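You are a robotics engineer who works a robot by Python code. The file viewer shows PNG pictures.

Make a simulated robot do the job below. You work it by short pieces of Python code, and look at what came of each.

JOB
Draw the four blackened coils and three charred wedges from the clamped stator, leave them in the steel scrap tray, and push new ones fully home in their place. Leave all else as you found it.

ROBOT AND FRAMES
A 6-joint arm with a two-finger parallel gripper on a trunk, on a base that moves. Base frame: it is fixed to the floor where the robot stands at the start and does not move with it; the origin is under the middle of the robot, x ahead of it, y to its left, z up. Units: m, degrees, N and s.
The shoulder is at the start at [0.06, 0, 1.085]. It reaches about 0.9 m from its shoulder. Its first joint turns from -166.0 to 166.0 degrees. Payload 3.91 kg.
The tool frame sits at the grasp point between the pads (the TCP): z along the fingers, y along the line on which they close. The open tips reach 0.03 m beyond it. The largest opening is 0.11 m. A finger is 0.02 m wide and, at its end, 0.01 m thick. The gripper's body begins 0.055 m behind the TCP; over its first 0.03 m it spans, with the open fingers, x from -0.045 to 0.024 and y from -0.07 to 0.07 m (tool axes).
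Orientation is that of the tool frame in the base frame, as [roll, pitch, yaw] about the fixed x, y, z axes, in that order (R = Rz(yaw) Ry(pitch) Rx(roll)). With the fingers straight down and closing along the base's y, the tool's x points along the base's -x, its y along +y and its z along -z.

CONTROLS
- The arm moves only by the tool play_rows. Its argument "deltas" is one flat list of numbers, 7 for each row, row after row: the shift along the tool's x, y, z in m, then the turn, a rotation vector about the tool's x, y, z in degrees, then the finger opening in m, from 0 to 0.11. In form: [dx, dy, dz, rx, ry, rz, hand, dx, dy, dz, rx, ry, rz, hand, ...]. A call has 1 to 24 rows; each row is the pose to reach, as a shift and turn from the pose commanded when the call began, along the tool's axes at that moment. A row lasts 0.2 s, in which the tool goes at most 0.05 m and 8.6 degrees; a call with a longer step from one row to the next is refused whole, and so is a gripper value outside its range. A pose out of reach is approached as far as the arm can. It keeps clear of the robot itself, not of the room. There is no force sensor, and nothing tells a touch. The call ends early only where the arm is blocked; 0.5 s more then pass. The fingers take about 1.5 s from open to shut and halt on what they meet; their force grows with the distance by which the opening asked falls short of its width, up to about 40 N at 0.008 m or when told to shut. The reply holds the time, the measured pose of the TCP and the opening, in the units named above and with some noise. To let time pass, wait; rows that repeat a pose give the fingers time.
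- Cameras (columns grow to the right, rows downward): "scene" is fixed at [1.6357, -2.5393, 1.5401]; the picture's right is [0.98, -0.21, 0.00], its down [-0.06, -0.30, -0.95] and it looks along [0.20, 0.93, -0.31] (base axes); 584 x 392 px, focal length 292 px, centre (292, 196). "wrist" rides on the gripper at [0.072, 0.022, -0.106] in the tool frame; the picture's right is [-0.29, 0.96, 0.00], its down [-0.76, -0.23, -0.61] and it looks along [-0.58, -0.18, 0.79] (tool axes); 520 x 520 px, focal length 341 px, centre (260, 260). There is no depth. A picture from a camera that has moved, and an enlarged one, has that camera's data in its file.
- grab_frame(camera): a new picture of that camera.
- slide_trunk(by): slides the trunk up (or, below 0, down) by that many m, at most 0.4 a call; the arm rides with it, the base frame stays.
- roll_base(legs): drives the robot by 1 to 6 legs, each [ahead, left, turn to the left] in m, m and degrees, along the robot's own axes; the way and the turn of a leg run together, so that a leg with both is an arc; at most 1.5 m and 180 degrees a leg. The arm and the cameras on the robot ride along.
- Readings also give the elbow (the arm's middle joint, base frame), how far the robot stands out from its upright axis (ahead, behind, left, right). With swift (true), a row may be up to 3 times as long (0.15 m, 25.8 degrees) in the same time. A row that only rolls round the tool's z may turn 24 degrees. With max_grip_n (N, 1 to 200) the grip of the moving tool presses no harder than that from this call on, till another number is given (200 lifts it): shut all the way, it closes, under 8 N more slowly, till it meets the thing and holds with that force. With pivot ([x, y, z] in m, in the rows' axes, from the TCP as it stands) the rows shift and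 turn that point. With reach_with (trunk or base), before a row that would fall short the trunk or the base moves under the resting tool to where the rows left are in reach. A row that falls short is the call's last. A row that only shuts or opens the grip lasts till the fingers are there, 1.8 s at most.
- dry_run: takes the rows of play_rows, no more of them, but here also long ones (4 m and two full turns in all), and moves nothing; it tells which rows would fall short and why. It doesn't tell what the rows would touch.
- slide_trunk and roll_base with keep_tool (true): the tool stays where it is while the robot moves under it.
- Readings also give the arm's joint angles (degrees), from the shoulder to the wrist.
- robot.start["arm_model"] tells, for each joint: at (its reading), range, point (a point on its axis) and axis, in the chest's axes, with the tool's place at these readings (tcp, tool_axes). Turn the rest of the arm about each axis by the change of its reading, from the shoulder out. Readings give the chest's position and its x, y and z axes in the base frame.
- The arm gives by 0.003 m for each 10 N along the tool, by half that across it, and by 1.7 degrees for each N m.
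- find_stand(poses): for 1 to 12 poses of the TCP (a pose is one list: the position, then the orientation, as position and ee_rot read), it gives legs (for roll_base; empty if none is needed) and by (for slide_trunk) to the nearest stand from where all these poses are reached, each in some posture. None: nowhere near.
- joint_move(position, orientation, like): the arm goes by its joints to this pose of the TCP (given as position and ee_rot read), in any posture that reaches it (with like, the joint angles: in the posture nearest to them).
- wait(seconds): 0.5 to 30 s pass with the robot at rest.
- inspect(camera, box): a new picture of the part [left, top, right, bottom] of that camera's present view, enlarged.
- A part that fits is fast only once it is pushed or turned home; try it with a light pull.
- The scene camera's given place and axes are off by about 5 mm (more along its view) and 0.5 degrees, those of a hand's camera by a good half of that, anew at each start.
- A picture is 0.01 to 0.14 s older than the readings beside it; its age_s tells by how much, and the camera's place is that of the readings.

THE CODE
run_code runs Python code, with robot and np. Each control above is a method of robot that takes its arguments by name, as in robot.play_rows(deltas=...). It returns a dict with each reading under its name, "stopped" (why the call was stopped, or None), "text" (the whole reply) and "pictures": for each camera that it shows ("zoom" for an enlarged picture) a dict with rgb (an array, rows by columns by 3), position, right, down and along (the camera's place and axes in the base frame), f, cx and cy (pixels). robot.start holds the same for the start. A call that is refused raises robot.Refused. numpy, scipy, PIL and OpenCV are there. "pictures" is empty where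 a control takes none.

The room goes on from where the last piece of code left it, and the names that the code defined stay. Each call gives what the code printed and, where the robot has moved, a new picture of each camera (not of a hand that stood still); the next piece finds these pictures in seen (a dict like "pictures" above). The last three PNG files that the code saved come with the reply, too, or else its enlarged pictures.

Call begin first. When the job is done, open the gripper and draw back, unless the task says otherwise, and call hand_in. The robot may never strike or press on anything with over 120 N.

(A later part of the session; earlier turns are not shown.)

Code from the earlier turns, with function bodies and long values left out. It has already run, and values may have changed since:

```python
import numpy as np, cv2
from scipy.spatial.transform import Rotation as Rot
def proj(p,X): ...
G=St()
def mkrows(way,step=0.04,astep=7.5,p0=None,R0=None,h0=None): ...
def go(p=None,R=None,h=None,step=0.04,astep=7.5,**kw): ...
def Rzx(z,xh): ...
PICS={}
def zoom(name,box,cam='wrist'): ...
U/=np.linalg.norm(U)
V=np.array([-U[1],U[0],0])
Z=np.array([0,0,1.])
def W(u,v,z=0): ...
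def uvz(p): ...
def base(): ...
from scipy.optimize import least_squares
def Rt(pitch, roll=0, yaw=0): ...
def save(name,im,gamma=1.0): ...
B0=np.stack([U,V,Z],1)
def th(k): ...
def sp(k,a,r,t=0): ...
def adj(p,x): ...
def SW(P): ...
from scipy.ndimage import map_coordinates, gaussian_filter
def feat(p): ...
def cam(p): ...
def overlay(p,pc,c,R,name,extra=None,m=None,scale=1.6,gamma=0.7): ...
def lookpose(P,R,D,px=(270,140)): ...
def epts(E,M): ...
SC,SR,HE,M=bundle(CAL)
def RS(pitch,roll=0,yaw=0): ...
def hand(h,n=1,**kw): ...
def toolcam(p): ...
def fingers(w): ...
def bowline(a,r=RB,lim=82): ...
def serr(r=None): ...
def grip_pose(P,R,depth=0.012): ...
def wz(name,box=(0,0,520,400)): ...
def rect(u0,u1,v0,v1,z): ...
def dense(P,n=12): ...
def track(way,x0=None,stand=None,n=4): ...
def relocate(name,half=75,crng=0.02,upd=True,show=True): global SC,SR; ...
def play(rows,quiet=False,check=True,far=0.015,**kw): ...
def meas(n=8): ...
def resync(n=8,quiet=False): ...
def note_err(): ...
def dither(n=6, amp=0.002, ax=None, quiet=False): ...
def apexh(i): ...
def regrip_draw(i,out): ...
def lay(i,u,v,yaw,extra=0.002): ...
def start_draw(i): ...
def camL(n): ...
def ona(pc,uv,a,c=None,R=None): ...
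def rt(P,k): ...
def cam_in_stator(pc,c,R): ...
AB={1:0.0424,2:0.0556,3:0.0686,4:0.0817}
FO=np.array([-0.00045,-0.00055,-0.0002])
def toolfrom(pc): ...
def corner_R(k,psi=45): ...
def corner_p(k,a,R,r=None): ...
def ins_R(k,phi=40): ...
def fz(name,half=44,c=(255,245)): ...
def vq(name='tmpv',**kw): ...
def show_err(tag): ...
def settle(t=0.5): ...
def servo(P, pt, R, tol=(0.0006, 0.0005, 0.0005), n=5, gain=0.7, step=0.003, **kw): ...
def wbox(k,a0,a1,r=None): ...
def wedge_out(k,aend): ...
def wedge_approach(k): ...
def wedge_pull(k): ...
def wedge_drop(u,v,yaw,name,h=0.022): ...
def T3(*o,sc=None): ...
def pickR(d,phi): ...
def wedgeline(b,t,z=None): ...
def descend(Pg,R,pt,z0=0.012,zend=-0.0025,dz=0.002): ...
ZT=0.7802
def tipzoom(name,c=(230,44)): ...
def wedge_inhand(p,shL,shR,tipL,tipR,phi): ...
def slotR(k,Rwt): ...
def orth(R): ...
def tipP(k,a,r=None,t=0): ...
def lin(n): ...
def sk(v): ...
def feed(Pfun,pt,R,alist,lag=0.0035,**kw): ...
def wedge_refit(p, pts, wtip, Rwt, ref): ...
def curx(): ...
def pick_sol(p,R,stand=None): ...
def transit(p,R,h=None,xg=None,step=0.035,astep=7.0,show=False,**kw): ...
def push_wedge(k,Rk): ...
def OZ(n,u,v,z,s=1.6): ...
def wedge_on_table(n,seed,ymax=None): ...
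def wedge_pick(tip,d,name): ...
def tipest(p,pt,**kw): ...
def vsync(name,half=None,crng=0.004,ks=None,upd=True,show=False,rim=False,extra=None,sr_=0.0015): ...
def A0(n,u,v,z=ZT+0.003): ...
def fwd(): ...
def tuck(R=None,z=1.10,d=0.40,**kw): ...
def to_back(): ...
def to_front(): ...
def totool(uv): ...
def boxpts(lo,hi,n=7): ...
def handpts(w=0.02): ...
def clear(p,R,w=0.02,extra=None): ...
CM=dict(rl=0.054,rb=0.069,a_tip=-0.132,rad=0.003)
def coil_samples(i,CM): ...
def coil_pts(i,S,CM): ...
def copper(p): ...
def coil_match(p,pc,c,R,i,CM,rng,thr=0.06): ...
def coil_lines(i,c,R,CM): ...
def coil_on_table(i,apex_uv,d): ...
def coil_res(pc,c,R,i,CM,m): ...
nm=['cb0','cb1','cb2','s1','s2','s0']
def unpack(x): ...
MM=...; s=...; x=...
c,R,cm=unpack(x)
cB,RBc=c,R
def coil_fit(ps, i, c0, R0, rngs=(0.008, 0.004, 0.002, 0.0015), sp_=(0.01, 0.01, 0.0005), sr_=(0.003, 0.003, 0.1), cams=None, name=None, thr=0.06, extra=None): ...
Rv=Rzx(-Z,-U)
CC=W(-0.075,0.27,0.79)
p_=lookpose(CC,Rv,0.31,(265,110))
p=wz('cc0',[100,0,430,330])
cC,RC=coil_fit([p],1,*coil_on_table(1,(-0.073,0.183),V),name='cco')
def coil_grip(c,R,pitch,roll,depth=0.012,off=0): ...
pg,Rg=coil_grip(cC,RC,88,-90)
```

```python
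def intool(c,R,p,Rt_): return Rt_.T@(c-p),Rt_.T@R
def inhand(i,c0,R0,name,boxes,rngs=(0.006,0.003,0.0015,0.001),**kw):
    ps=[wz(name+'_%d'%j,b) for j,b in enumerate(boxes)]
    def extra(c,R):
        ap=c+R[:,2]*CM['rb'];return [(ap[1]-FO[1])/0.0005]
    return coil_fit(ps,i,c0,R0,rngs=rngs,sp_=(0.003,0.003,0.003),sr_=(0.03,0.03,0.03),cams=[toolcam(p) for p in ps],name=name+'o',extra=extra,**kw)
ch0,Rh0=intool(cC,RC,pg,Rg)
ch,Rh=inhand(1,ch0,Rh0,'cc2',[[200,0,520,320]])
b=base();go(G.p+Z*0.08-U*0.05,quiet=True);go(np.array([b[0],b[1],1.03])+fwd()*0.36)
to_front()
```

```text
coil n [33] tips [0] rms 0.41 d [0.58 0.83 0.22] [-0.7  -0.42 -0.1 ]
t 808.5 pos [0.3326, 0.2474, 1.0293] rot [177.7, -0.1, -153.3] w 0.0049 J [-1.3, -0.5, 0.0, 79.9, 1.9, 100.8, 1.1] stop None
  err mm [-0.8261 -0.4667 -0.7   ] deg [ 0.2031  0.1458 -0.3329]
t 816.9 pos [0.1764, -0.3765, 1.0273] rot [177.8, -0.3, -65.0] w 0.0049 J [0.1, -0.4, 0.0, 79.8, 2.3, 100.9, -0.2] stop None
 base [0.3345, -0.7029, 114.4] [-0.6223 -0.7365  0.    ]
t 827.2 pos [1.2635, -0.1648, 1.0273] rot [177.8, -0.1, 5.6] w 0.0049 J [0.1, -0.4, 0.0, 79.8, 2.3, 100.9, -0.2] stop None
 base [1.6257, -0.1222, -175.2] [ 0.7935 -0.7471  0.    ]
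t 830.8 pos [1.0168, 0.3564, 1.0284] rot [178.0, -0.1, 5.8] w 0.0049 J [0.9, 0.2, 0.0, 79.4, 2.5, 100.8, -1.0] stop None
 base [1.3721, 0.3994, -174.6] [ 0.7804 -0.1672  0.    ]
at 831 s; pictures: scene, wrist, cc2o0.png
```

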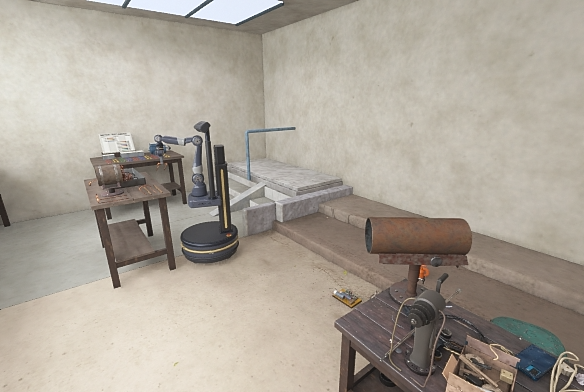

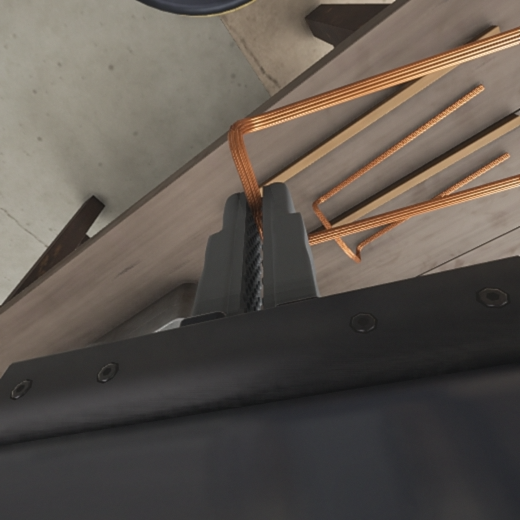

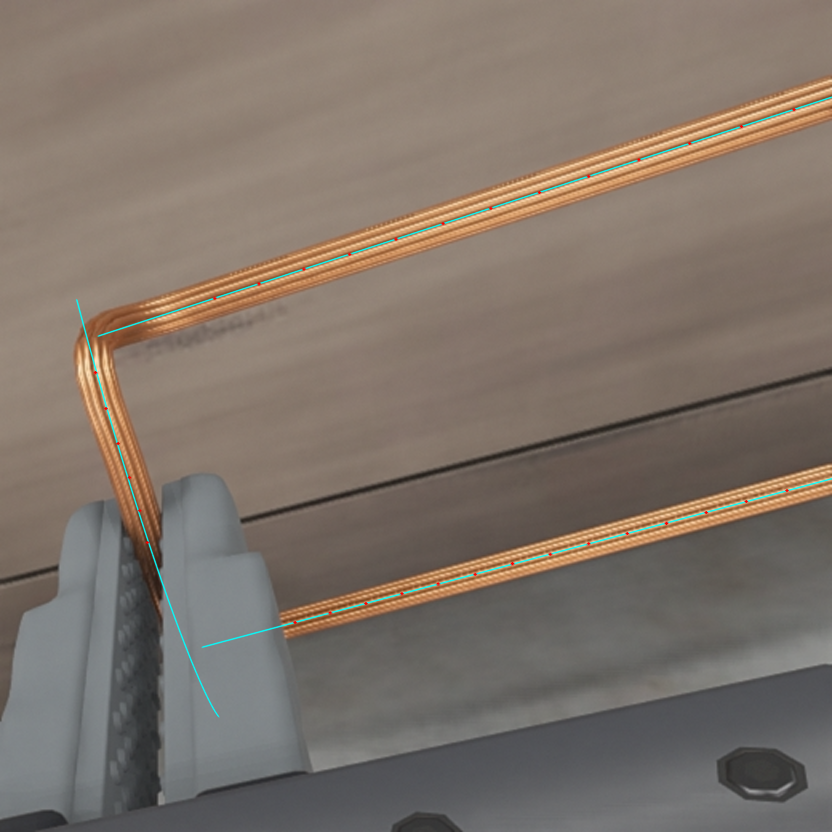

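```python
def tool_for(c,R,ch,Rh): Rt_=R@Rh.T;return c-Rt_@ch,Rt_
cT,RT=coil_on_table(1,(0.398,0.085),-U)
pp,Rp=tool_for(cT,RT,ch,Rh);clear(pp,Rp,0.03)
transit(pp+Z*0.15,Rp,show=True,quiet=True);go(pp+Z*0.07,Rp,quiet=True);dither(4,ax=Z)
go(pp+Z*0.012,Rp,step=0.015,quiet=True);zoom('cc3',[0,0,520,400])
go(pp+Z*0.001,Rp,step=0.003)
hand(0.03,2,quiet=True);go(G.p+Z*0.06,quiet=True)
pg,Rg=coil_grip(cT,RT,60,90);print(pick_sol(pg,Rg));clear(pg,Rg,0.024)
transit(pg+Z*0.12,Rg,0.05,show=True,quiet=True);go(pg+Z*0.05,Rg,quiet=True);dither(4,ax=Z)
p=wz('cc4',[0,0,330,330]);cT,RT=coil_fit([p],1,cT,RT,name='cco',sp_=(0.01,0.01,0.0005))
```

```text
body {'house': 241, 'side': 215, 'low': 158, 'tray': 45, 'table': 99}
   cam {'house': 268, 'side': 241, 'low': 184, 'tray': 142, 'table': 141}
   wrist {'house': 271, 'side': 245, 'low': 188, 'tray': 104, 'table': 145}
   fing {'house': 275, 'side': 249, 'low': 193, 'tray': 56, 'table': 16}
transit [  1.   0.  79.   2. 101.  -1.] -> [18. 16. 72.  1. 91. 53.] 11 max tool z up -0.9990371517681472
 trim [ 0.317   2.6671 -0.8543] [ 0.0016 -0.0156  0.2597] sd [0.8642 0.7906 0.9093]
t 839.8 pos [0.9216, 0.4663, 0.8277] rot [177.3, 0.3, -65.4] w 0.0049 J [17.1, 20.6, 0.0, 92.0, 1.8, 65.3, 52.8] stop None
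  err mm [ 0.7399 -1.2676 -0.3293] deg [-0.3986  0.2842 -0.1376]
[  29.0989   14.2978  106.4146   33.0785   44.0266 -159.3126]
   body {'house': 284, 'side': 257, 'low': 200, 'tray': 89, 'table': 57}
   cam {'house': 374, 'side': 351, 'low': 296, 'tray': 153, 'table': 105}
   wrist {'house': 333, 'side': 307, 'low': 250, 'tray': 142, 'table': 111}
   fing {'house': 292, 'side': 268, 'low': 213, 'tray': 65, 'table': 7}
transit [17. 17. 85.  1. 76. 53.] -> [  29.    6.   93.   25.   63. -146.] 27 max tool z up -0.8660254037844386
 trim [ 0.6966 -1.3141  0.6258] [-0.1996  0.1256 -0.3433] sd [0.3419 0.5585 0.5356]
 coil n [55] tips [2] rms 0.61 d [-0.38 -4.45  0.15] [ 0.04  0.02 -0.28]
at 851 s; pictures: scene, wrist, cco0.png
```

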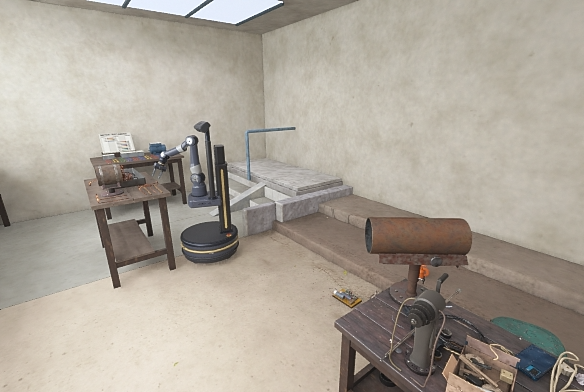

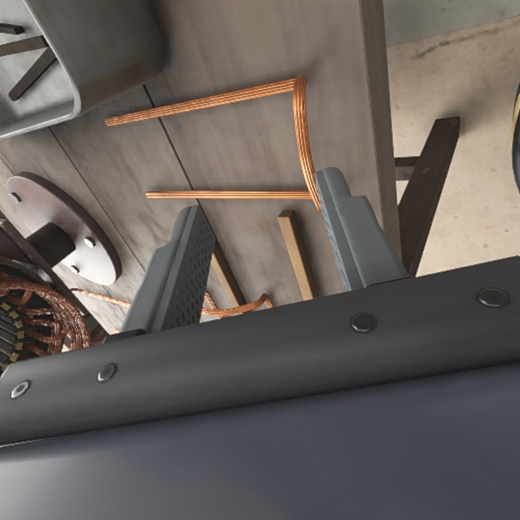

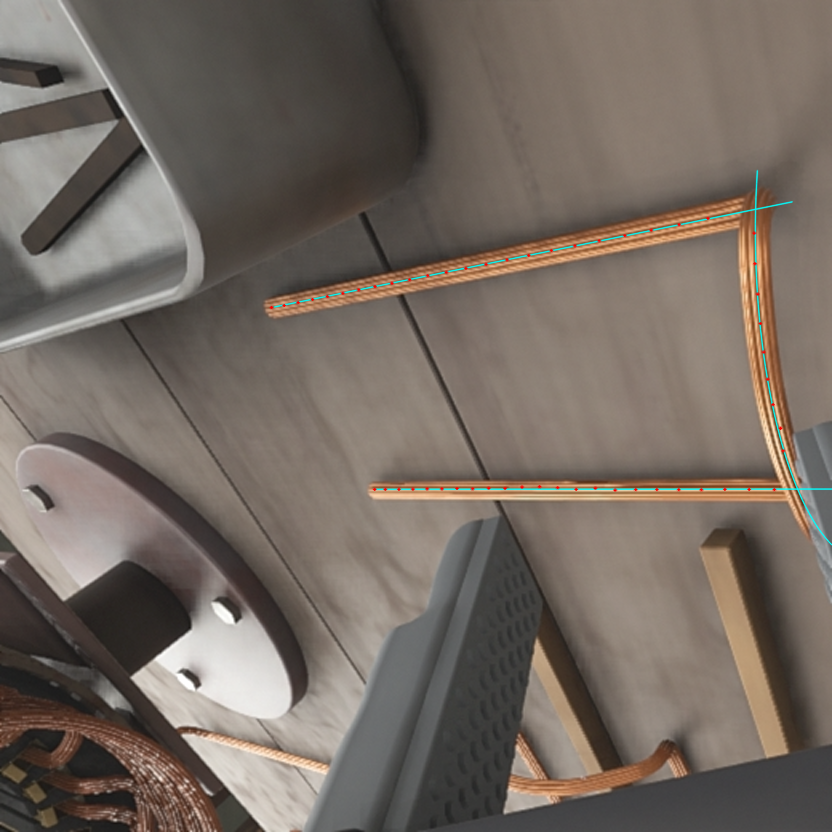

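```python
pg,Rg=coil_grip(cT,RT,60,90,depth=0.012)
go(pg-Rg[:,2]*0.03,Rg,0.022,quiet=True);go(pg,Rg,step=0.008);settle()
hand(0.0,2);settle()
pa=wz('cc5',[0,40,300,340])
go(G.p+Z*0.012,step=0.004,quiet=True);go(G.p+Z*0.10,step=0.02);settle()
ch0,Rh0=intool(cT,RT,pg,Rg)
pb=wz('cc6',[0,40,300,340]);save('cmp',np.hstack([pa['rgb'],pb['rgb']]))
ch,Rh=inhand(1,ch0,Rh0,'cc7',[[20,70,160,210],[140,70,290,220]])
```

```text
t 853.1 pos [0.9288, 0.469, 0.8264] rot [-149.8, 0.1, 114.3] w 0.0221 J [27.9, 12.6, 0.0, 108.3, 33.0, 42.9, -158.2] stop None
  err mm [-0.4871 -0.0439  1.6492] deg [-0.1368  0.1789 -0.0632]
t 854.5 pos [0.929, 0.4685, 0.8253] rot [-149.7, 0.0, 114.4] w 0.0051 J [27.8, 12.6, 0.0, 108.4, 33.1, 42.6, -158.3] stop None
  err mm [-0.5138 -0.5818  0.5492] deg [-0.0365  0.2783  0.037 ]
t 857.5 pos [0.9298, 0.4711, 0.9379] rot [-150.0, -0.1, 114.4] w 0.0051 J [28.0, 4.5, 0.0, 95.6, 24.8, 61.1, -145.5] stop None
  err mm [1.2974 1.4478 1.1492] deg [ 0.0622 -0.0222  0.0369]
 coil n [14, 15] tips [0, 0] rms 0.43 d [0.24 2.67 1.78] [ 0.16  0.28 -0.05]
at 858 s; pictures: scene, wrist, cmp.png, cc7o0.png, cc7o1.png
```

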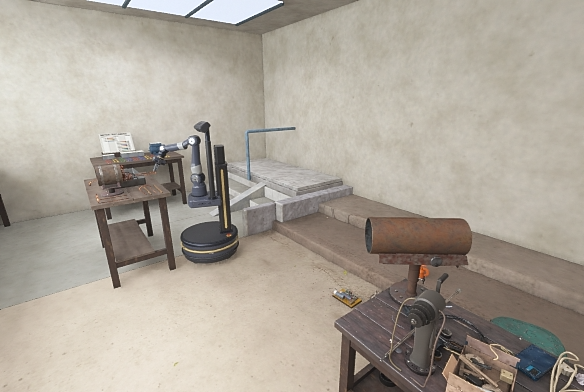

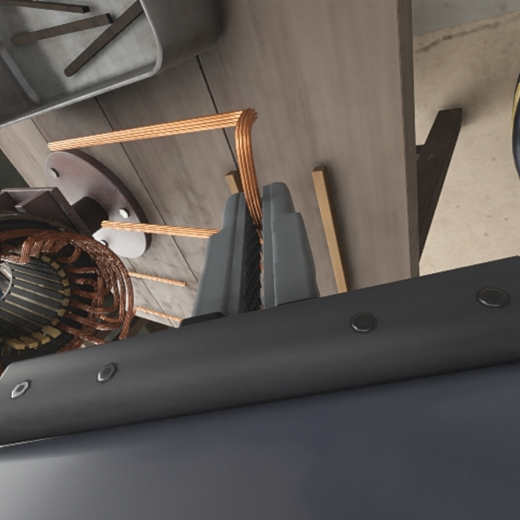

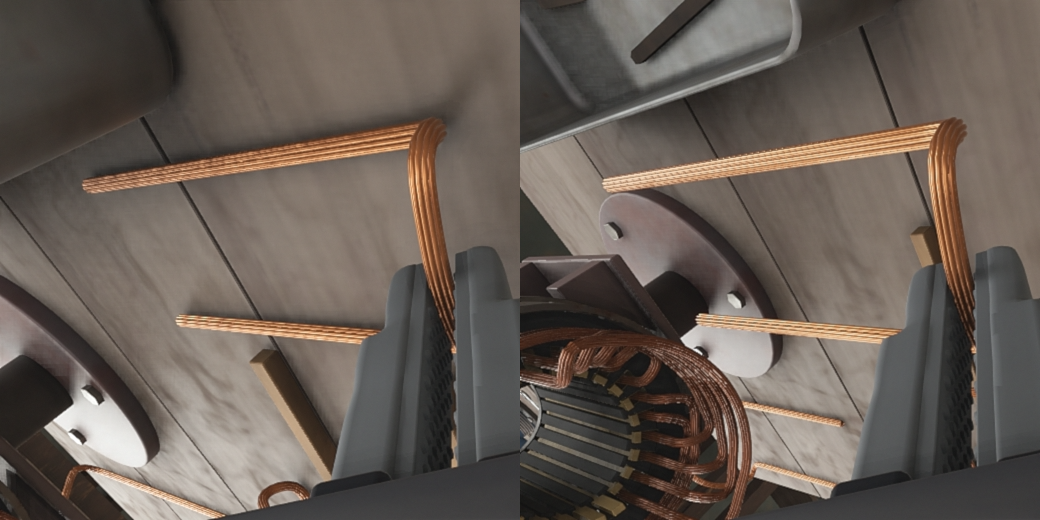

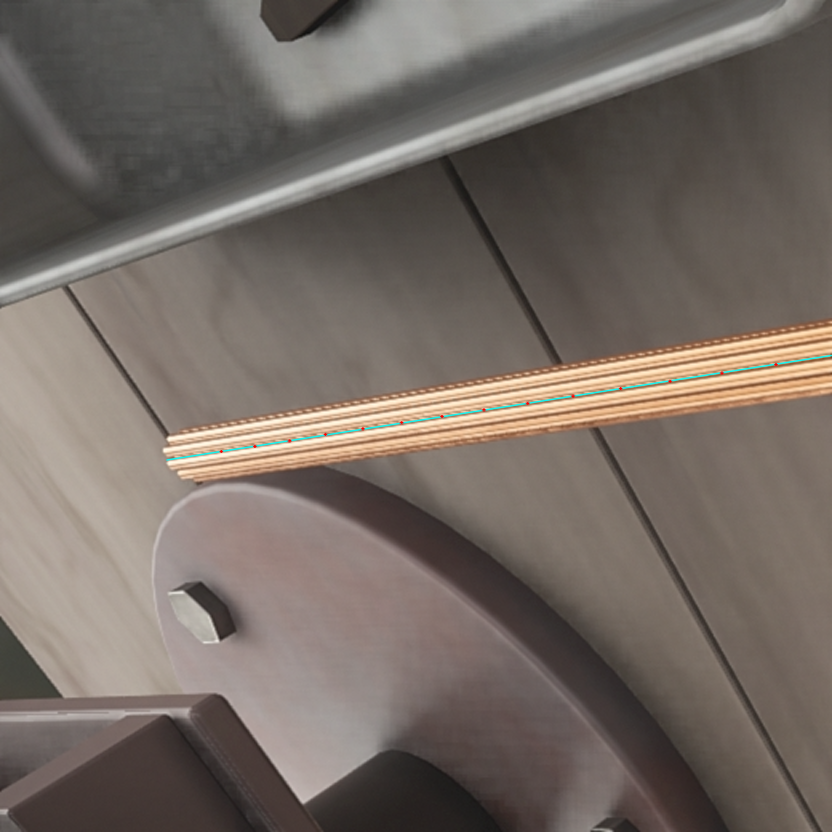

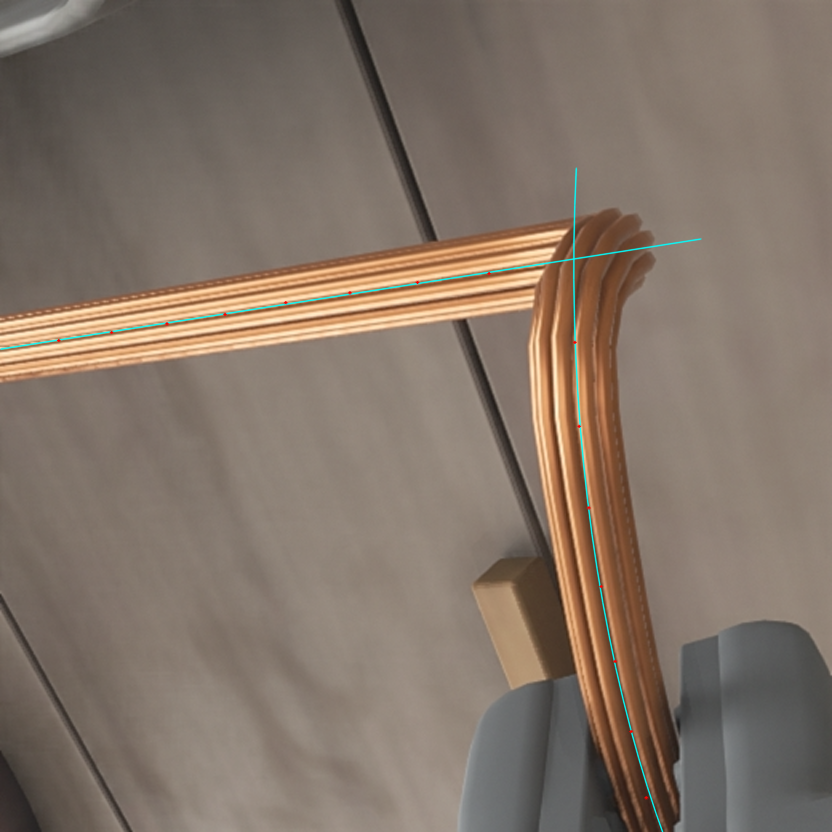

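```python
def coil_match(p,pc,c,R,i,CM,rng,thr=0.04):
    S=coil_samples(i,CM);P,D=coil_pts(i,S,CM);X=c+P@R.T;Cu=copper(p);F=feat(p);h,w=Cu.shape
    dep=(X-pc['position'])@pc['along'];uv=proj(pc,X);tg=proj(pc,X+1e-4*D@R.T)-uv;tg/=np.linalg.norm(tg,axis=1)[:,None];nn=np.stack([tg[:,1],-tg[:,0]],1)
    out=[];A=np.dstack([F,Cu])
    def prof(o,d,ss,n2,offs):
        pts=o+ss[None,:,None]*d+np.array(offs)[:,None,None]*n2
        if pts.min()<1 or pts[...,0].max()>w-1 or pts[...,1].max()>h-1: return None
        return np.stack([map_coordinates(A[...,k],[pts[...,1]-.5,pts[...,0]-.5],order=1).mean(0) for k in range(4)],1)
    def edge(pr,j0,mg):
        # walk outward-to-inward around coarse edge j0 (profile runs inside -> outside)
        hi=min(len(pr)-1,j0+mg);bg=pr[hi-4:hi+1].mean(0);lo=max(0,j0-mg)
        Dd=np.linalg.norm((pr[lo:hi,:3]-bg[:3]),axis=1)+250*np.maximum(pr[lo:hi,3]-bg[3],0)
        t=max(20,0.4*np.percentile(Dd[:mg],60));ix=np.nonzero(Dd>t)[0]
        return None if len(ix)==0 or ix[-1]>=len(Dd)-6 else lo+ix[-1]
    for j,s_ in enumerate(S):
        if dep[j]<0.03: continue
        side=np.cross(D[j]@R.T,X[j]-pc['position']);side/=np.linalg.norm(side);k_=abs((proj(pc,X[j]+side*0.001)-uv[j])@nn[j])*1000;rp=CM['rad']*k_;rg=max(rng*k_,2);mg=int(max(4,0.0012*k_)/0.25)
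        ss=np.arange(-rg-rp-mg*.25-2,rg+rp+mg*.25+2,0.25)
        if s_[0]=='tip':
            pr=prof(uv[j],tg[j],ss,nn[j],np.linspace(-.45,.45,7)*rp)
            if pr is None: continue
            cu=pr[:,3];bg=np.median(cu[-8:]);fg=np.percentile(cu[:len(cu)//3],70)
            if fg-bg<thr*0.7: continue
            j0=np.nonzero(cu>bg+0.45*(fg-bg))[0][-1];e=edge(pr,j0,mg)
            if e is None: continue
            e2=np.cross(side,D[j]@R.T);ext=abs((proj(pc,X[j]+e2*CM['rad']*0.85)-uv[j])@tg[j])
            out.append((s_,uv[j]+tg[j]*(ss[e]-ext),tg[j],0));continue
        pr=prof(uv[j],nn[j],ss,tg[j],[-2,0,2])
        if pr is None: continue
        cu=pr[:,3];wd=int(round(2*rp/0.25));box=np.convolve(cu,np.ones(wd)/wd,'same');m=np.abs(ss)<=rg;jc=np.nonzero(m)[0][box[m].argmax()]
        lo,hi=max(0,jc-wd//2-mg),min(len(pr)-1,jc+wd//2+mg);fg=np.percentile(cu[max(0,jc-wd//2):jc+wd//2],65)
        if fg-max(cu[lo:lo+4].mean(),cu[hi-3:hi+1].mean())<thr: continue
        i2=edge(pr,jc+wd//2,mg);i1=edge(pr[::-1],len(pr)-1-(jc-wd//2),mg)
        if i1 is None or i2 is None: continue
        i1=len(pr)-1-i1;wid=(ss[i2]-ss[i1])/k_
        if not 0.0052<wid<0.0075: continue
        out.append((s_,uv[j]+nn[j]*(ss[i1]+ss[i2])/2,nn[j],wid))
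    return out
def tips_of(i,c,R):
    T=th(i+1);L=AB[i]-CM['a_tip'];return np.array([c+R@np.array([-L,sg*CM['rl']*np.sin(T),CM['rl']*np.cos(T)]) for sg in(-1,1)])
def tip_sd(i,c,R):
    T=th(i+1);L=AB[i]-CM['a_tip'];P=np.array([-L,0,CM['rl']*np.cos(T)]);J=np.hstack([np.eye(3),-sk(P)]);return np.sqrt(np.diag(J@G.cov@J.T))*1000
go(G.p+U*0.0+V*0.04+Z*0.03,quiet=True);settle()
ch,Rh=inhand(1,ch0,Rh0,'cc7',[[30,90,170,250],[140,90,290,250]]);print(tips_of(1,ch,Rh),tip_sd(1,ch,Rh))
def extra(c,R): return [((c+R[:,2]*CM['rb'])[1]-FO[1])/0.0005]
c2_,R2_=coil_fit([pa],1,ch0,Rh0,rngs=(0.006,0.003,0.0015,0.001),sp_=(0.003,0.003,0.003),sr_=(0.03,0.03,0.03),cams=[toolcam(pa)],extra=extra);print(tips_of(1,c2_,R2_))
tp,tR=pa['tcp'];print('table check',(tp+tips_of(1,ch,Rh)@tR.T)[:,2]-ZT,(tp+tR@(ch+Rh[:,2]*CM['rb']))[2]-ZT-(CM['rb']-CM['rl']*np.cos(th(2))))
```

```text
coil n [9, 18] tips [1, 0] rms 0.71 d [0.88 2.95 1.45] [ 0.71 -0.48  0.13]
[[-0.0313 -0.1406  0.1295]
 [ 0.0345 -0.1412  0.1289]] [1.0412 0.2374 0.2933]
 coil n [46] tips [1] rms 0.57 d [-0.28  2.48  0.51] [ 0.43 -0.09  0.19]
[[-0.0318 -0.1416  0.1296]
 [ 0.034  -0.142   0.1293]]
table check [0.0042 0.005 ] 0.005186650741183622
at 859 s; pictures: scene, wrist, cc7o0.png, cc7o1.png
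```

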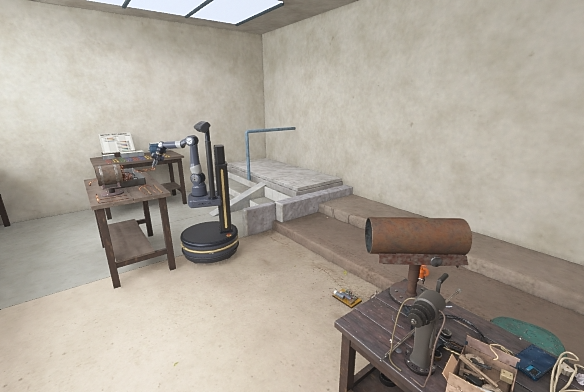

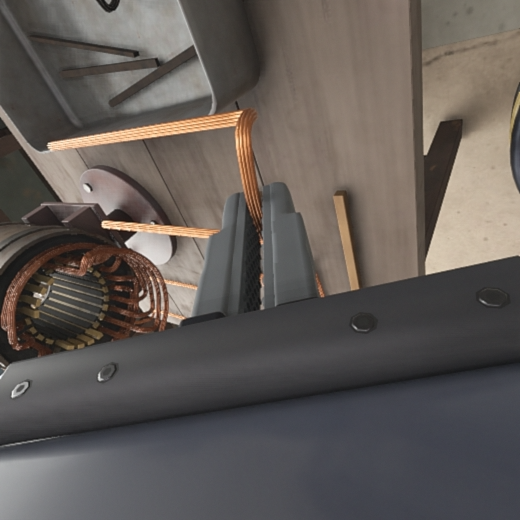

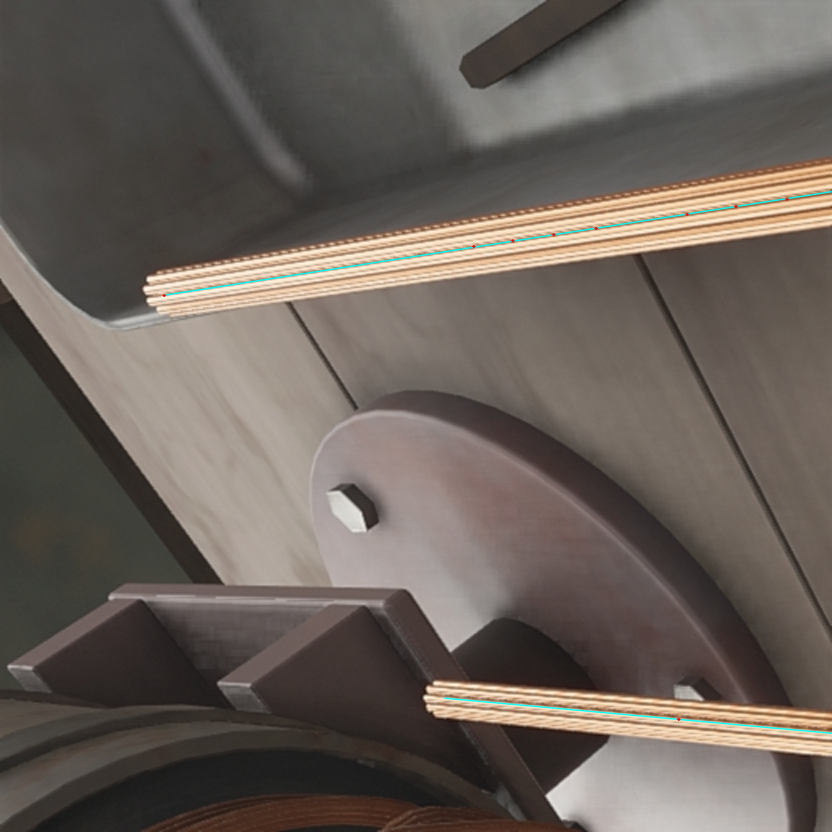

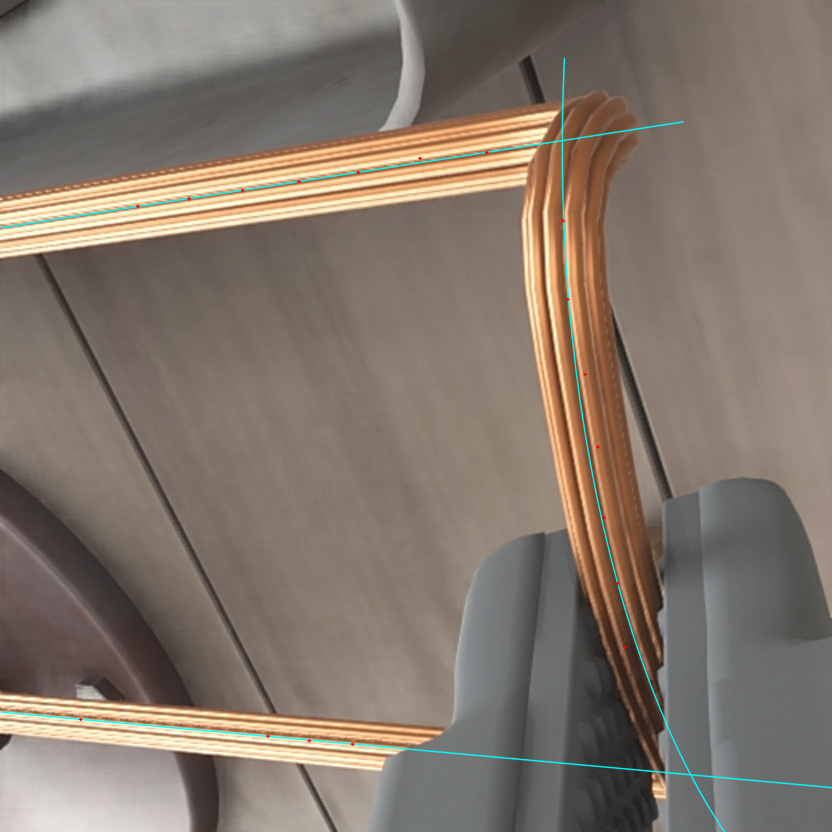

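```python
def copper(p):
    if 'Cu2' not in p:
        F=gaussian_filter(np.asarray(p['rgb'],float),(0.8,0.8,0));p['Cu2']=(F[...,0]-F[...,2])/400
    return p['Cu2']
def refit_hand(i,ps,c0,R0,name=None,**kw):
    def extra(c,R): return [((c+R[:,2]*CM['rb'])[1]-FO[1])/0.0005]
    c,R=coil_fit(ps,i,c0,R0,rngs=(0.005,0.003,0.0015,0.001),sp_=(0.003,0.003,0.003),sr_=(0.03,0.03,0.03),cams=[toolcam(p) for p in ps],extra=extra,name=name,thr=0.05,**kw)
    print('  tips',np.round(tips_of(i,c,R)*1000,2).tolist(),'sd',np.round(tip_sd(i,c,R),2));return c,R
refit_hand(1,[PICS['cc5']],ch0,Rh0);refit_hand(1,[PICS['cc6']],ch0,Rh0)
ch,Rh=refit_hand(1,[PICS['cc7_0'],PICS['cc7_1']],ch0,Rh0,'cc7o')
print('table check',(tp+tips_of(1,ch,Rh)@tR.T)[:,2]-ZT,(tp+tR@(ch+Rh[:,2]*CM['rb']))[2]-ZT-(CM['rb']-CM['rl']*np.cos(th(2))))
```

```text
coil n [47] tips [2] rms 0.53 d [-0.27  2.21  0.57] [ 0.37 -0.08  0.14]
  tips [[-31.8, -141.66, 129.48], [33.94, -142.01, 129.2]] sd [0.63 0.14 0.26]
 coil n [46] tips [2] rms 0.54 d [-0.14  2.19  0.71] [ 0.26 -0.26  0.07]
  tips [[-31.54, -141.53, 129.8], [34.2, -141.74, 129.59]] sd [0.64 0.14 0.26]
 coil n [30, 25] tips [2, 0] rms 0.50 d [0.05 2.2  0.75] [ 0.23 -0.29  0.01]
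  tips [[-31.33, -141.4, 129.75], [34.42, -141.54, 129.54]] sd [0.51 0.14 0.25]
table check [0.0044 0.0047] 0.004501570132782733
at 859 s; pictures: cc7o0.png, cc7o1.png
```

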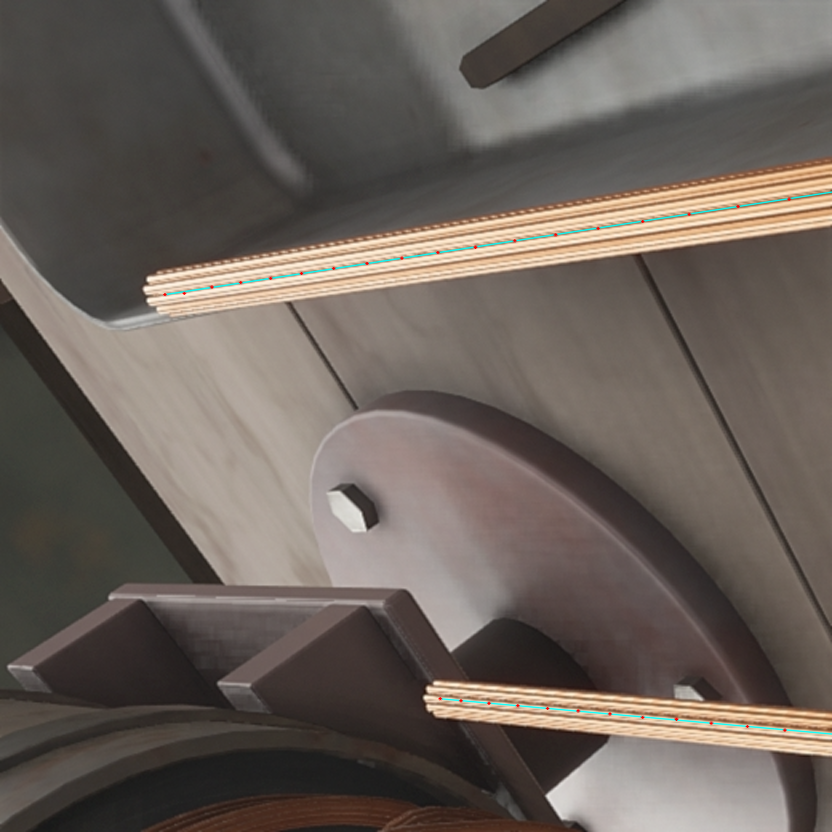

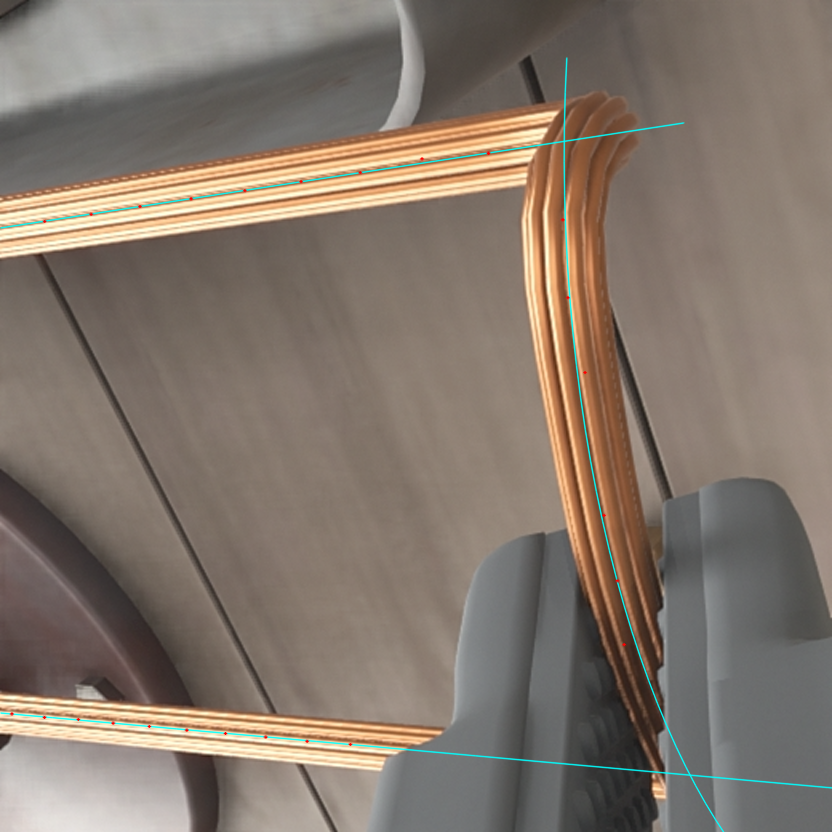

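```python
def model_fit(sets):
    # sets: list of (i,c,R,names); legs tied to the bench
    nv=sum(len(s_[3]) for s_ in sets);ns=len(sets);x=np.r_[CM['rl'],CM['rb'],CM['a_tip'],np.zeros(6*ns+6*nv)]
    def un(x):
        cm=dict(rl=x[0],rb=x[1],a_tip=x[2],rad=0.003);o=[];j=0
        for k_,(i,c,R,nm) in enumerate(sets):
            y=x[3+6*k_:9+6*k_];cc,RR=c+y[:3],Rot.from_rotvec(y[3:]).as_matrix()@R
            for n in nm: o.append((i,cc,RR,PICS[n],adj(cam(PICS[n]),x[3+6*ns+6*j:9+6*ns+6*j]),k_));j+=1
        return cm,o
    for rng in (0.003,0.0015):
        cm,o=un(x);MM=[coil_match(p,pc,c,R,i,cm,rng,0.05) for i,c,R,p,pc,_ in o]
        def f(x):
            cm,o=un(x);r=np.concatenate([coil_res(pc,c,R,i,cm,m)/(0.00025*pc['f']/0.25) for (i,c,R,p,pc,_),m in zip(o,MM)]);t=[]
            for k_ in range(ns):
                i,c,R=[q[:3] for q in o if q[5]==k_][0];T=th(i+1)
                t+=[((c+R@np.array([a,sg*cm['rl']*np.sin(T),cm['rl']*np.cos(T)]))[2]-ZT-0.0034)/0.0008 for a in(0,-0.18) for sg in(-1,1)]
            return np.r_[np.sign(r)*np.sqrt(np.log1p(r*r)),t,(x[3+6*ns:].reshape(-1,6)/([0.0006]*3+[0.0013]*3)).ravel()]
        s=least_squares(f,x,x_scale=0.001,max_nfev=15);x=s.x
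    print([len(m) for m in MM],x[:3]*1000,np.sqrt(np.diag(np.linalg.inv(s.jac.T@s.jac)))[:3]*1000,'w',np.median([q[3] for m in MM for q in m if q[0][0]=='leg']));return x[:3]
model_fit([(2,cB,RBc,['cb0','cb1','cb2','s1','s2'])])
model_fit([(1,cC,RC,['cc0']),(1,tp+tR@ch,tR@Rh,['cc4','cc5'])])
```

```text
[64, 64, 67, 52, 49] [  54.0925   69.0004 -135.2644] [0.102  0.2584 0.3541] w 0.005747065788952592
[59, 56, 47] [  54.1091   69.2723 -136.4432] [0.147  0.7306 0.4661] w 0.005743159240660771
at 859 s; pictures: none, as the robot has not moved
```

```python
CM.update(rl=0.0541,rb=0.0691,a_tip=-0.1362)
ch,Rh=refit_hand(1,[PICS['cc7_0'],PICS['cc7_1'],PICS['cc6']],ch0,Rh0)
print('table check',(tp+tips_of(1,ch,Rh)@tR.T)[:,2]-ZT,(tp+tR@(ch+Rh[:,2]*CM['rb']))[2]-ZT-(CM['rb']-CM['rl']*np.cos(th(2))))
def coil_setup(i):
    global Rc,ctip,Fc
    Rc=SR@Rh.T;ctip=tips_of(i,ch,Rh).mean(0);Fc=lambda a,ds=0,dz=0:SW([a,ds,CM['rl']*np.cos(th(i+1))+dz])
def coil_extra(i,name):
    def ex(c,R):
        p=PICS[name];tp,tR=toolfrom(cam(p));L=[(P,(0,255,0)) for P,_ in coil_lines(i,tp+tR@ch,tR@Rh,CM)]
        for k_ in (i+1,22-i):
            L.append((c+np.array([sp(k_,-0.002,r,t) for r,t in[(0.0476,-.00335),(0.0595,-.00335),(0.0595,.00335),(0.0476,.00335),(0.0476,-.00335)]])@R.T,(255,0,255)))
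        return L
    return ex
i=1;coil_setup(i)
way=[(Fc(0.13,0,0.02)-Rc@ctip,Rc),(Fc(0.10)-Rc@ctip,Rc),(Fc(0.045)-Rc@ctip,Rc)]
go(G.p+Z*0.07,quiet=True)
track(way+[(Fc(-0.11)-Rc@ctip,Rc)]);clear(Fc(-0.105)-Rc@ctip,Rc,0.02);play(mkrows(way));settle()
vsync('y1a',crng=0.005,show=True,extra=coil_extra(i,'y1a'))
```

```text
coil n [31, 25, 46] tips [2, 0, 2] rms 0.56 d [-0.15  2.09  0.52] [ 0.22 -0.36  0.08]
  tips [[-31.71, -142.09, 130.6], [34.16, -142.29, 130.43]] sd [0.39 0.11 0.19]
table check [0.004  0.0043] 0.0043478773009109906
   [ 0.4062 -0.0113  1.0524] [  16.   -5.   85.   18.   76. -125.] 0.0
   [ 0.3761 -0.0113  1.0325] [  12.   -2.   85.   17.   71. -123.] 0.0
   [ 0.3211 -0.0113  1.0328] [   8.    6.   78.   15.   69. -119.] 0.0
   [ 0.1661 -0.0111  1.0335] [  -1.   29.   49.   11.   73. -109.] 0.0
   body {'house': 94, 'side': 92, 'low': 132, 'tray': 235, 'table': 265}
   cam {'house': 158, 'side': 145, 'low': 187, 'tray': 254, 'table': 312}
   wrist {'house': 142, 'side': 136, 'low': 190, 'tray': 287, 'table': 319}
   fing {'house': 48, 'side': 21, 'low': 51, 'tray': 203, 'table': 217}
t 862.1 pos [0.8888, 0.3499, 1.0338] rot [-149.3, 0.2, 114.5] w 0.0051 J [6.3, 4.7, 0.0, 79.0, 14.1, 69.0, -117.3] stop None
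  err mm [-0.5844  0.5284  1.02  ] deg [-0.0293  0.0668 -0.0236]
 loc n 90 med px 0.10 d mm [-0.2052  0.1287  0.0353] deg [-0.012  -0.1105  0.0286]
 vsync tip err mm [ 0.693  -0.8816  0.2523] deg [-0.0494  0.1724 -0.012 ]
at 863 s; pictures: scene, wrist, y1ao.png
```

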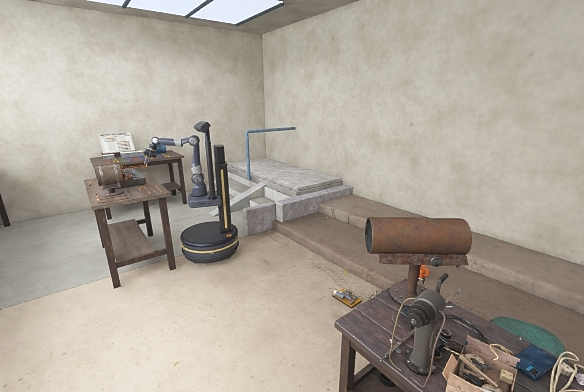

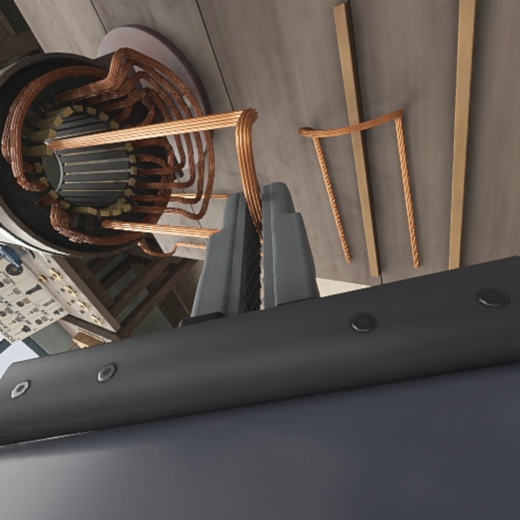

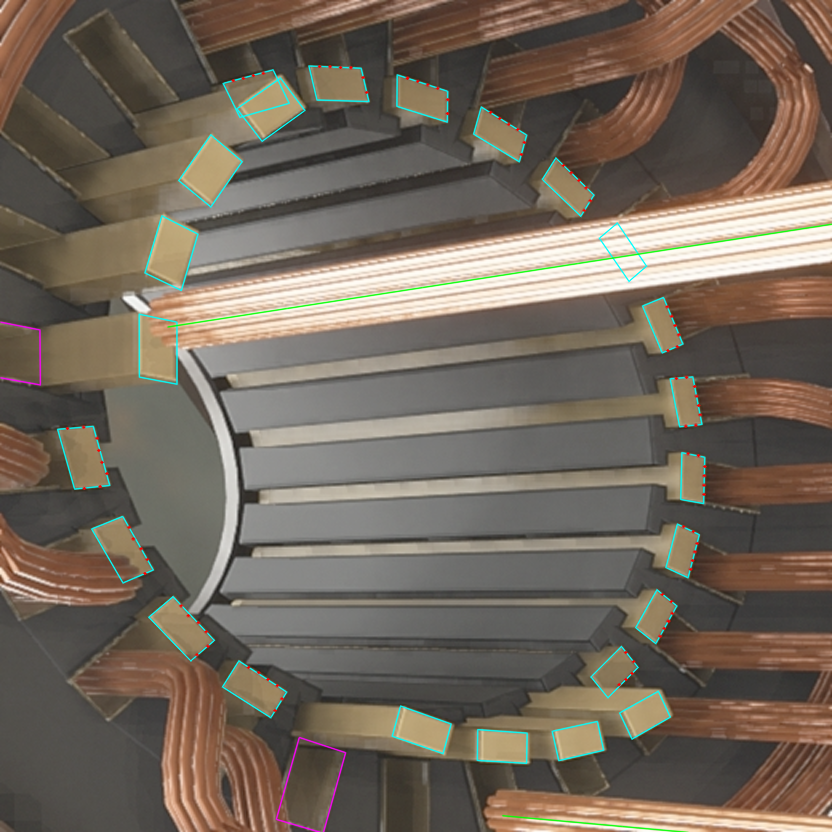

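```python
servo(Fc(0.03),ctip,Rc,tol=(0.0015,0.001,0.001),step=0.005,crng=0.003)
servo(Fc(0.012),ctip,Rc,tol=(0.0015,0.0007,0.0007),step=0.004)
servo(Fc(0.002),ctip,Rc,tol=(0.0012,0.0005,0.0005),step=0.003)
vsync('y1b',half=75,crng=0.002,show=True,upd=False,extra=coil_extra(i,'y1b'))
```

```text
servo err [ 0.24 -0.38 -1.91] [-0.05  0.2  -0.  ]
  servo err [-0.25  0.12 -0.31] [-0.05  0.13 -0.03]
  servo err [ 0.08  0.02 -0.19] [ 0.    0.05 -0.  ]
  servo err [-0.22 -0.08  0.19] [ 0.    0.04 -0.  ]
 loc n 86 med px 0.10 d mm [-0.8747  0.331   0.6865] deg [ 0.0066 -0.0369  0.002 ]
 vsync tip err mm [-0.3479 -0.099   0.0715] deg [0.0111 0.0182 0.0031]
at 868 s; pictures: scene, wrist, y1bo.png
```

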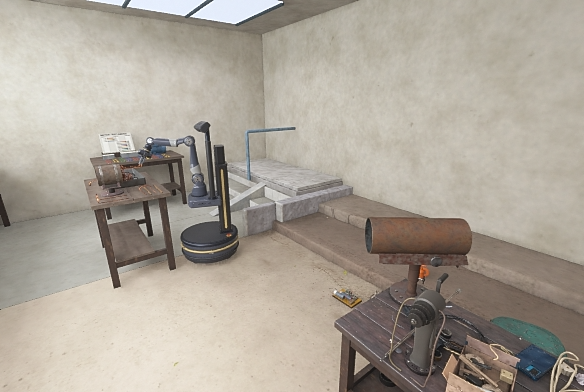

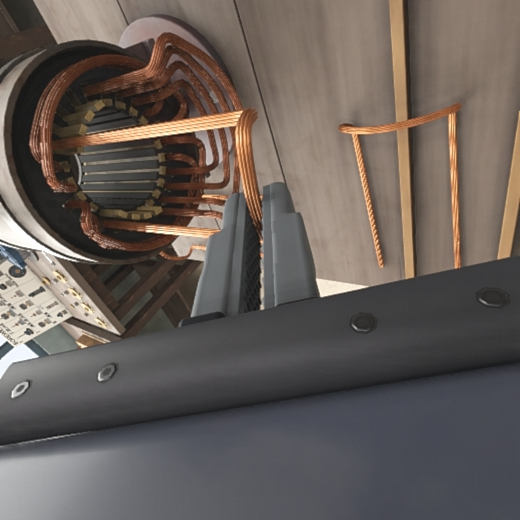

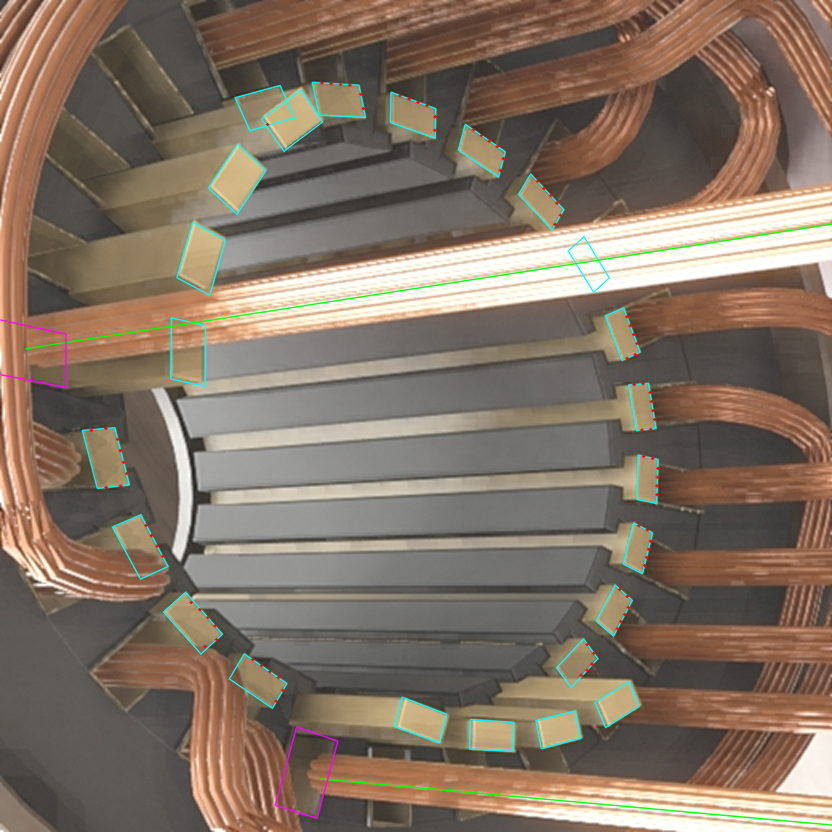

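```python
ok=feed(Fc,ctip,Rc,[0,-0.002,-0.004,-0.006,-0.008,-0.011,-0.014,-0.018],lag=0.0018)
vsync('y1c',half=80,crng=0.002,show=True,upd=False,extra=coil_extra(i,'y1c'))
```

```text
a 0.0 err [ 0.39 -0.48 -0.1 ] [-0.    0.04  0.02] w 0.0051
  a -2.0 err [-0.37 -0.98  0.25] [-0.    0.04 -0.  ] w 0.0051
  a -4.0 err [-0.1  -0.41 -0.06] [-0.    0.04  0.01] w 0.0051
  a -6.0 err [ 0.11 -0.09 -0.31] [-0.    0.05  0.03] w 0.0051
  a -8.0 err [0.5  0.23 0.59] [0.01 0.08 0.01] w 0.0051
  a -11.0 err [-0.03  0.15  1.19] [ 0.01  0.07 -0.01] w 0.0051
  a -14.0 err [0.35 0.1  0.89] [-0.01  0.11  0.05] w 0.0051
  a -18.0 err [0.47 0.1  0.57] [-0.02  0.07  0.05] w 0.0051
 loc n 83 med px 0.12 d mm [-0.2304  0.331   1.0075] deg [ 0.1121 -0.1366  0.1021]
 vsync tip err mm [0.3857 0.257  0.3741] deg [-0.0037  0.0393  0.0696]
at 877 s; pictures: scene, wrist, y1co.png
```

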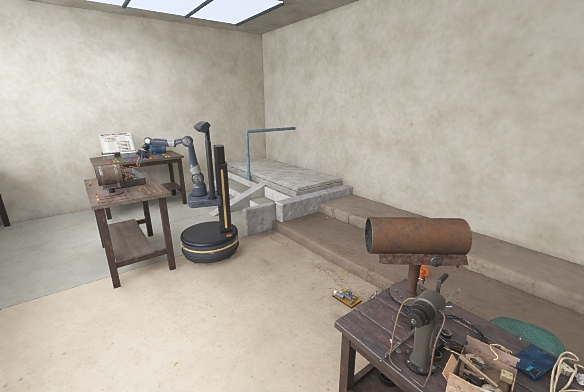

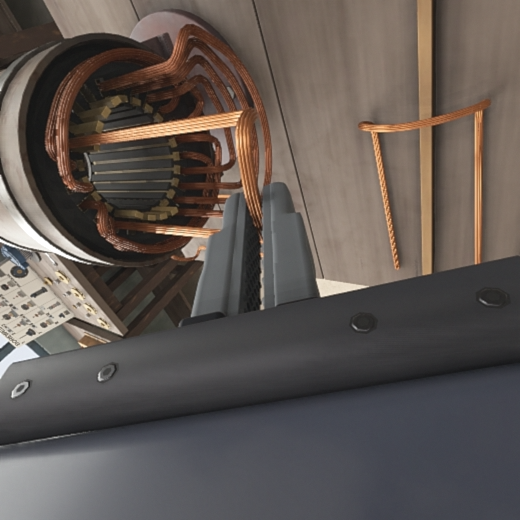

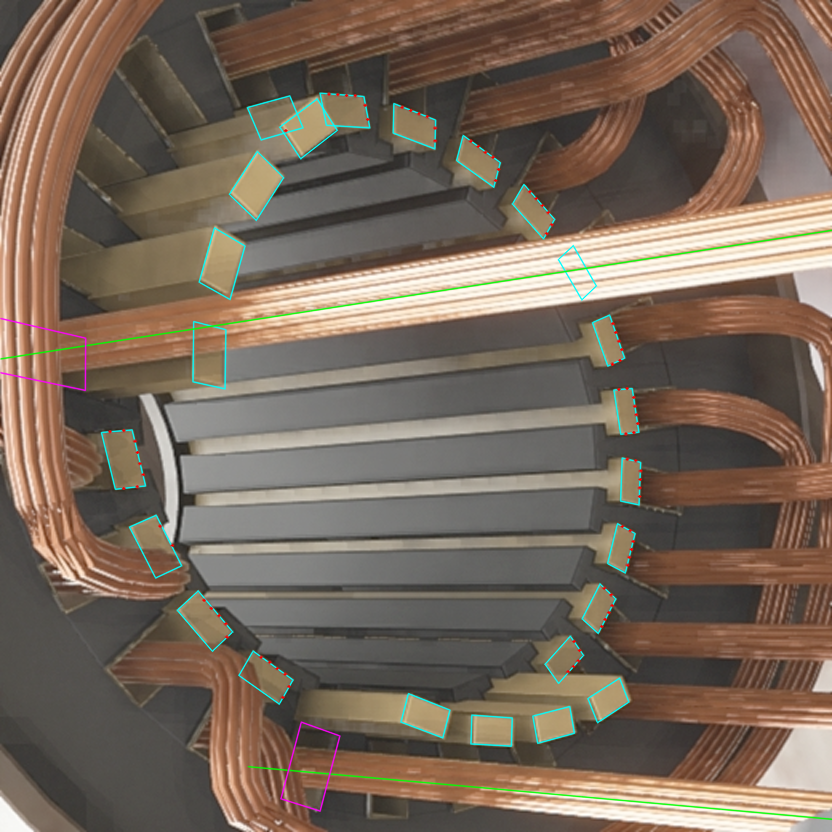

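```python
def coil_in(i,aend=-0.104):
    ok=feed(Fc,ctip,Rc,[-0.028,-0.04,-0.055,-0.07,-0.088,aend],lag=0.003)
    if not ok: return False
    hand(0.018,2,quiet=True);go(G.p-Rc[:,2]*0.035,step=0.008,quiet=True);go(G.p+SR[:,0]*0.05+Z*0.02,quiet=True)
    return True
RP=RS(82,180);PP=np.array([-0.0102,0,0.020])+FO
def push_setup(i,name):
    Fp=lambda a:SW([a+0.003,0,CM['rb']])
    clear(Fp(AB[i]-0.004)-RP@PP,RP,0.0)
    transit(Fp(AB[i]+0.07)+Z*0.03-RP@PP,RP,0.0,show=True,quiet=True)
    go(Fp(AB[i]+0.045)-RP@PP,RP,quiet=True);settle()
    vsync(name,crng=0.005,show=True,half=100,extra=lambda c,R:coil_lines(i,c+R[:,0]*(AB[i]+0.031),R,CM));return Fp
if coil_in(1): Fp=push_setup(1,'y1d')
```

```text
a -28.0 err [-0.38  0.31  0.36] [-0.    0.07 -0.02] w 0.0051
  a -40.0 err [-0.69  0.01  0.76] [-0.01  0.11  0.09] w 0.0051
  a -55.0 err [-0.18  0.19 -0.07] [-0.01  0.11  0.03] w 0.0051
  a -70.0 err [-0.62  0.16 -0.03] [-0.01  0.05  0.  ] w 0.0051
  a -88.0 err [-0.54  0.21 -0.47] [0.   0.08 0.11] w 0.0051
  a -104.0 err [ 0.33  0.06 -0.13] [-0.03  0.12  0.12] w 0.0051
   body {'house': 64, 'side': 73, 'low': 156, 'tray': 256, 'table': 308}
   cam {'house': 152, 'side': 140, 'low': 206, 'tray': 310, 'table': 337}
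   wrist {'house': 109, 'side': 119, 'low': 214, 'tray': 310, 'table': 350}
   fing {'house': 37, 'side': 10, 'low': 59, 'tray': 210, 'table': 226}
transit [   1.   18.   56.   11.   78. -110.] -> [ -1.  38.  26.   3. 109. -17.] 14 max tool z up -0.8749669605650954
 loc n 21 med px 0.11 d mm [ 0.0838 -0.1752 -0.1077] deg [-0.0048 -0.0018 -0.0063]
 vsync tip err mm [-0.8415 -1.6199  0.6241] deg [ 0.0103 -0.3934 -0.017 ]
at 898 s; pictures: scene, wrist, y1do.png
```

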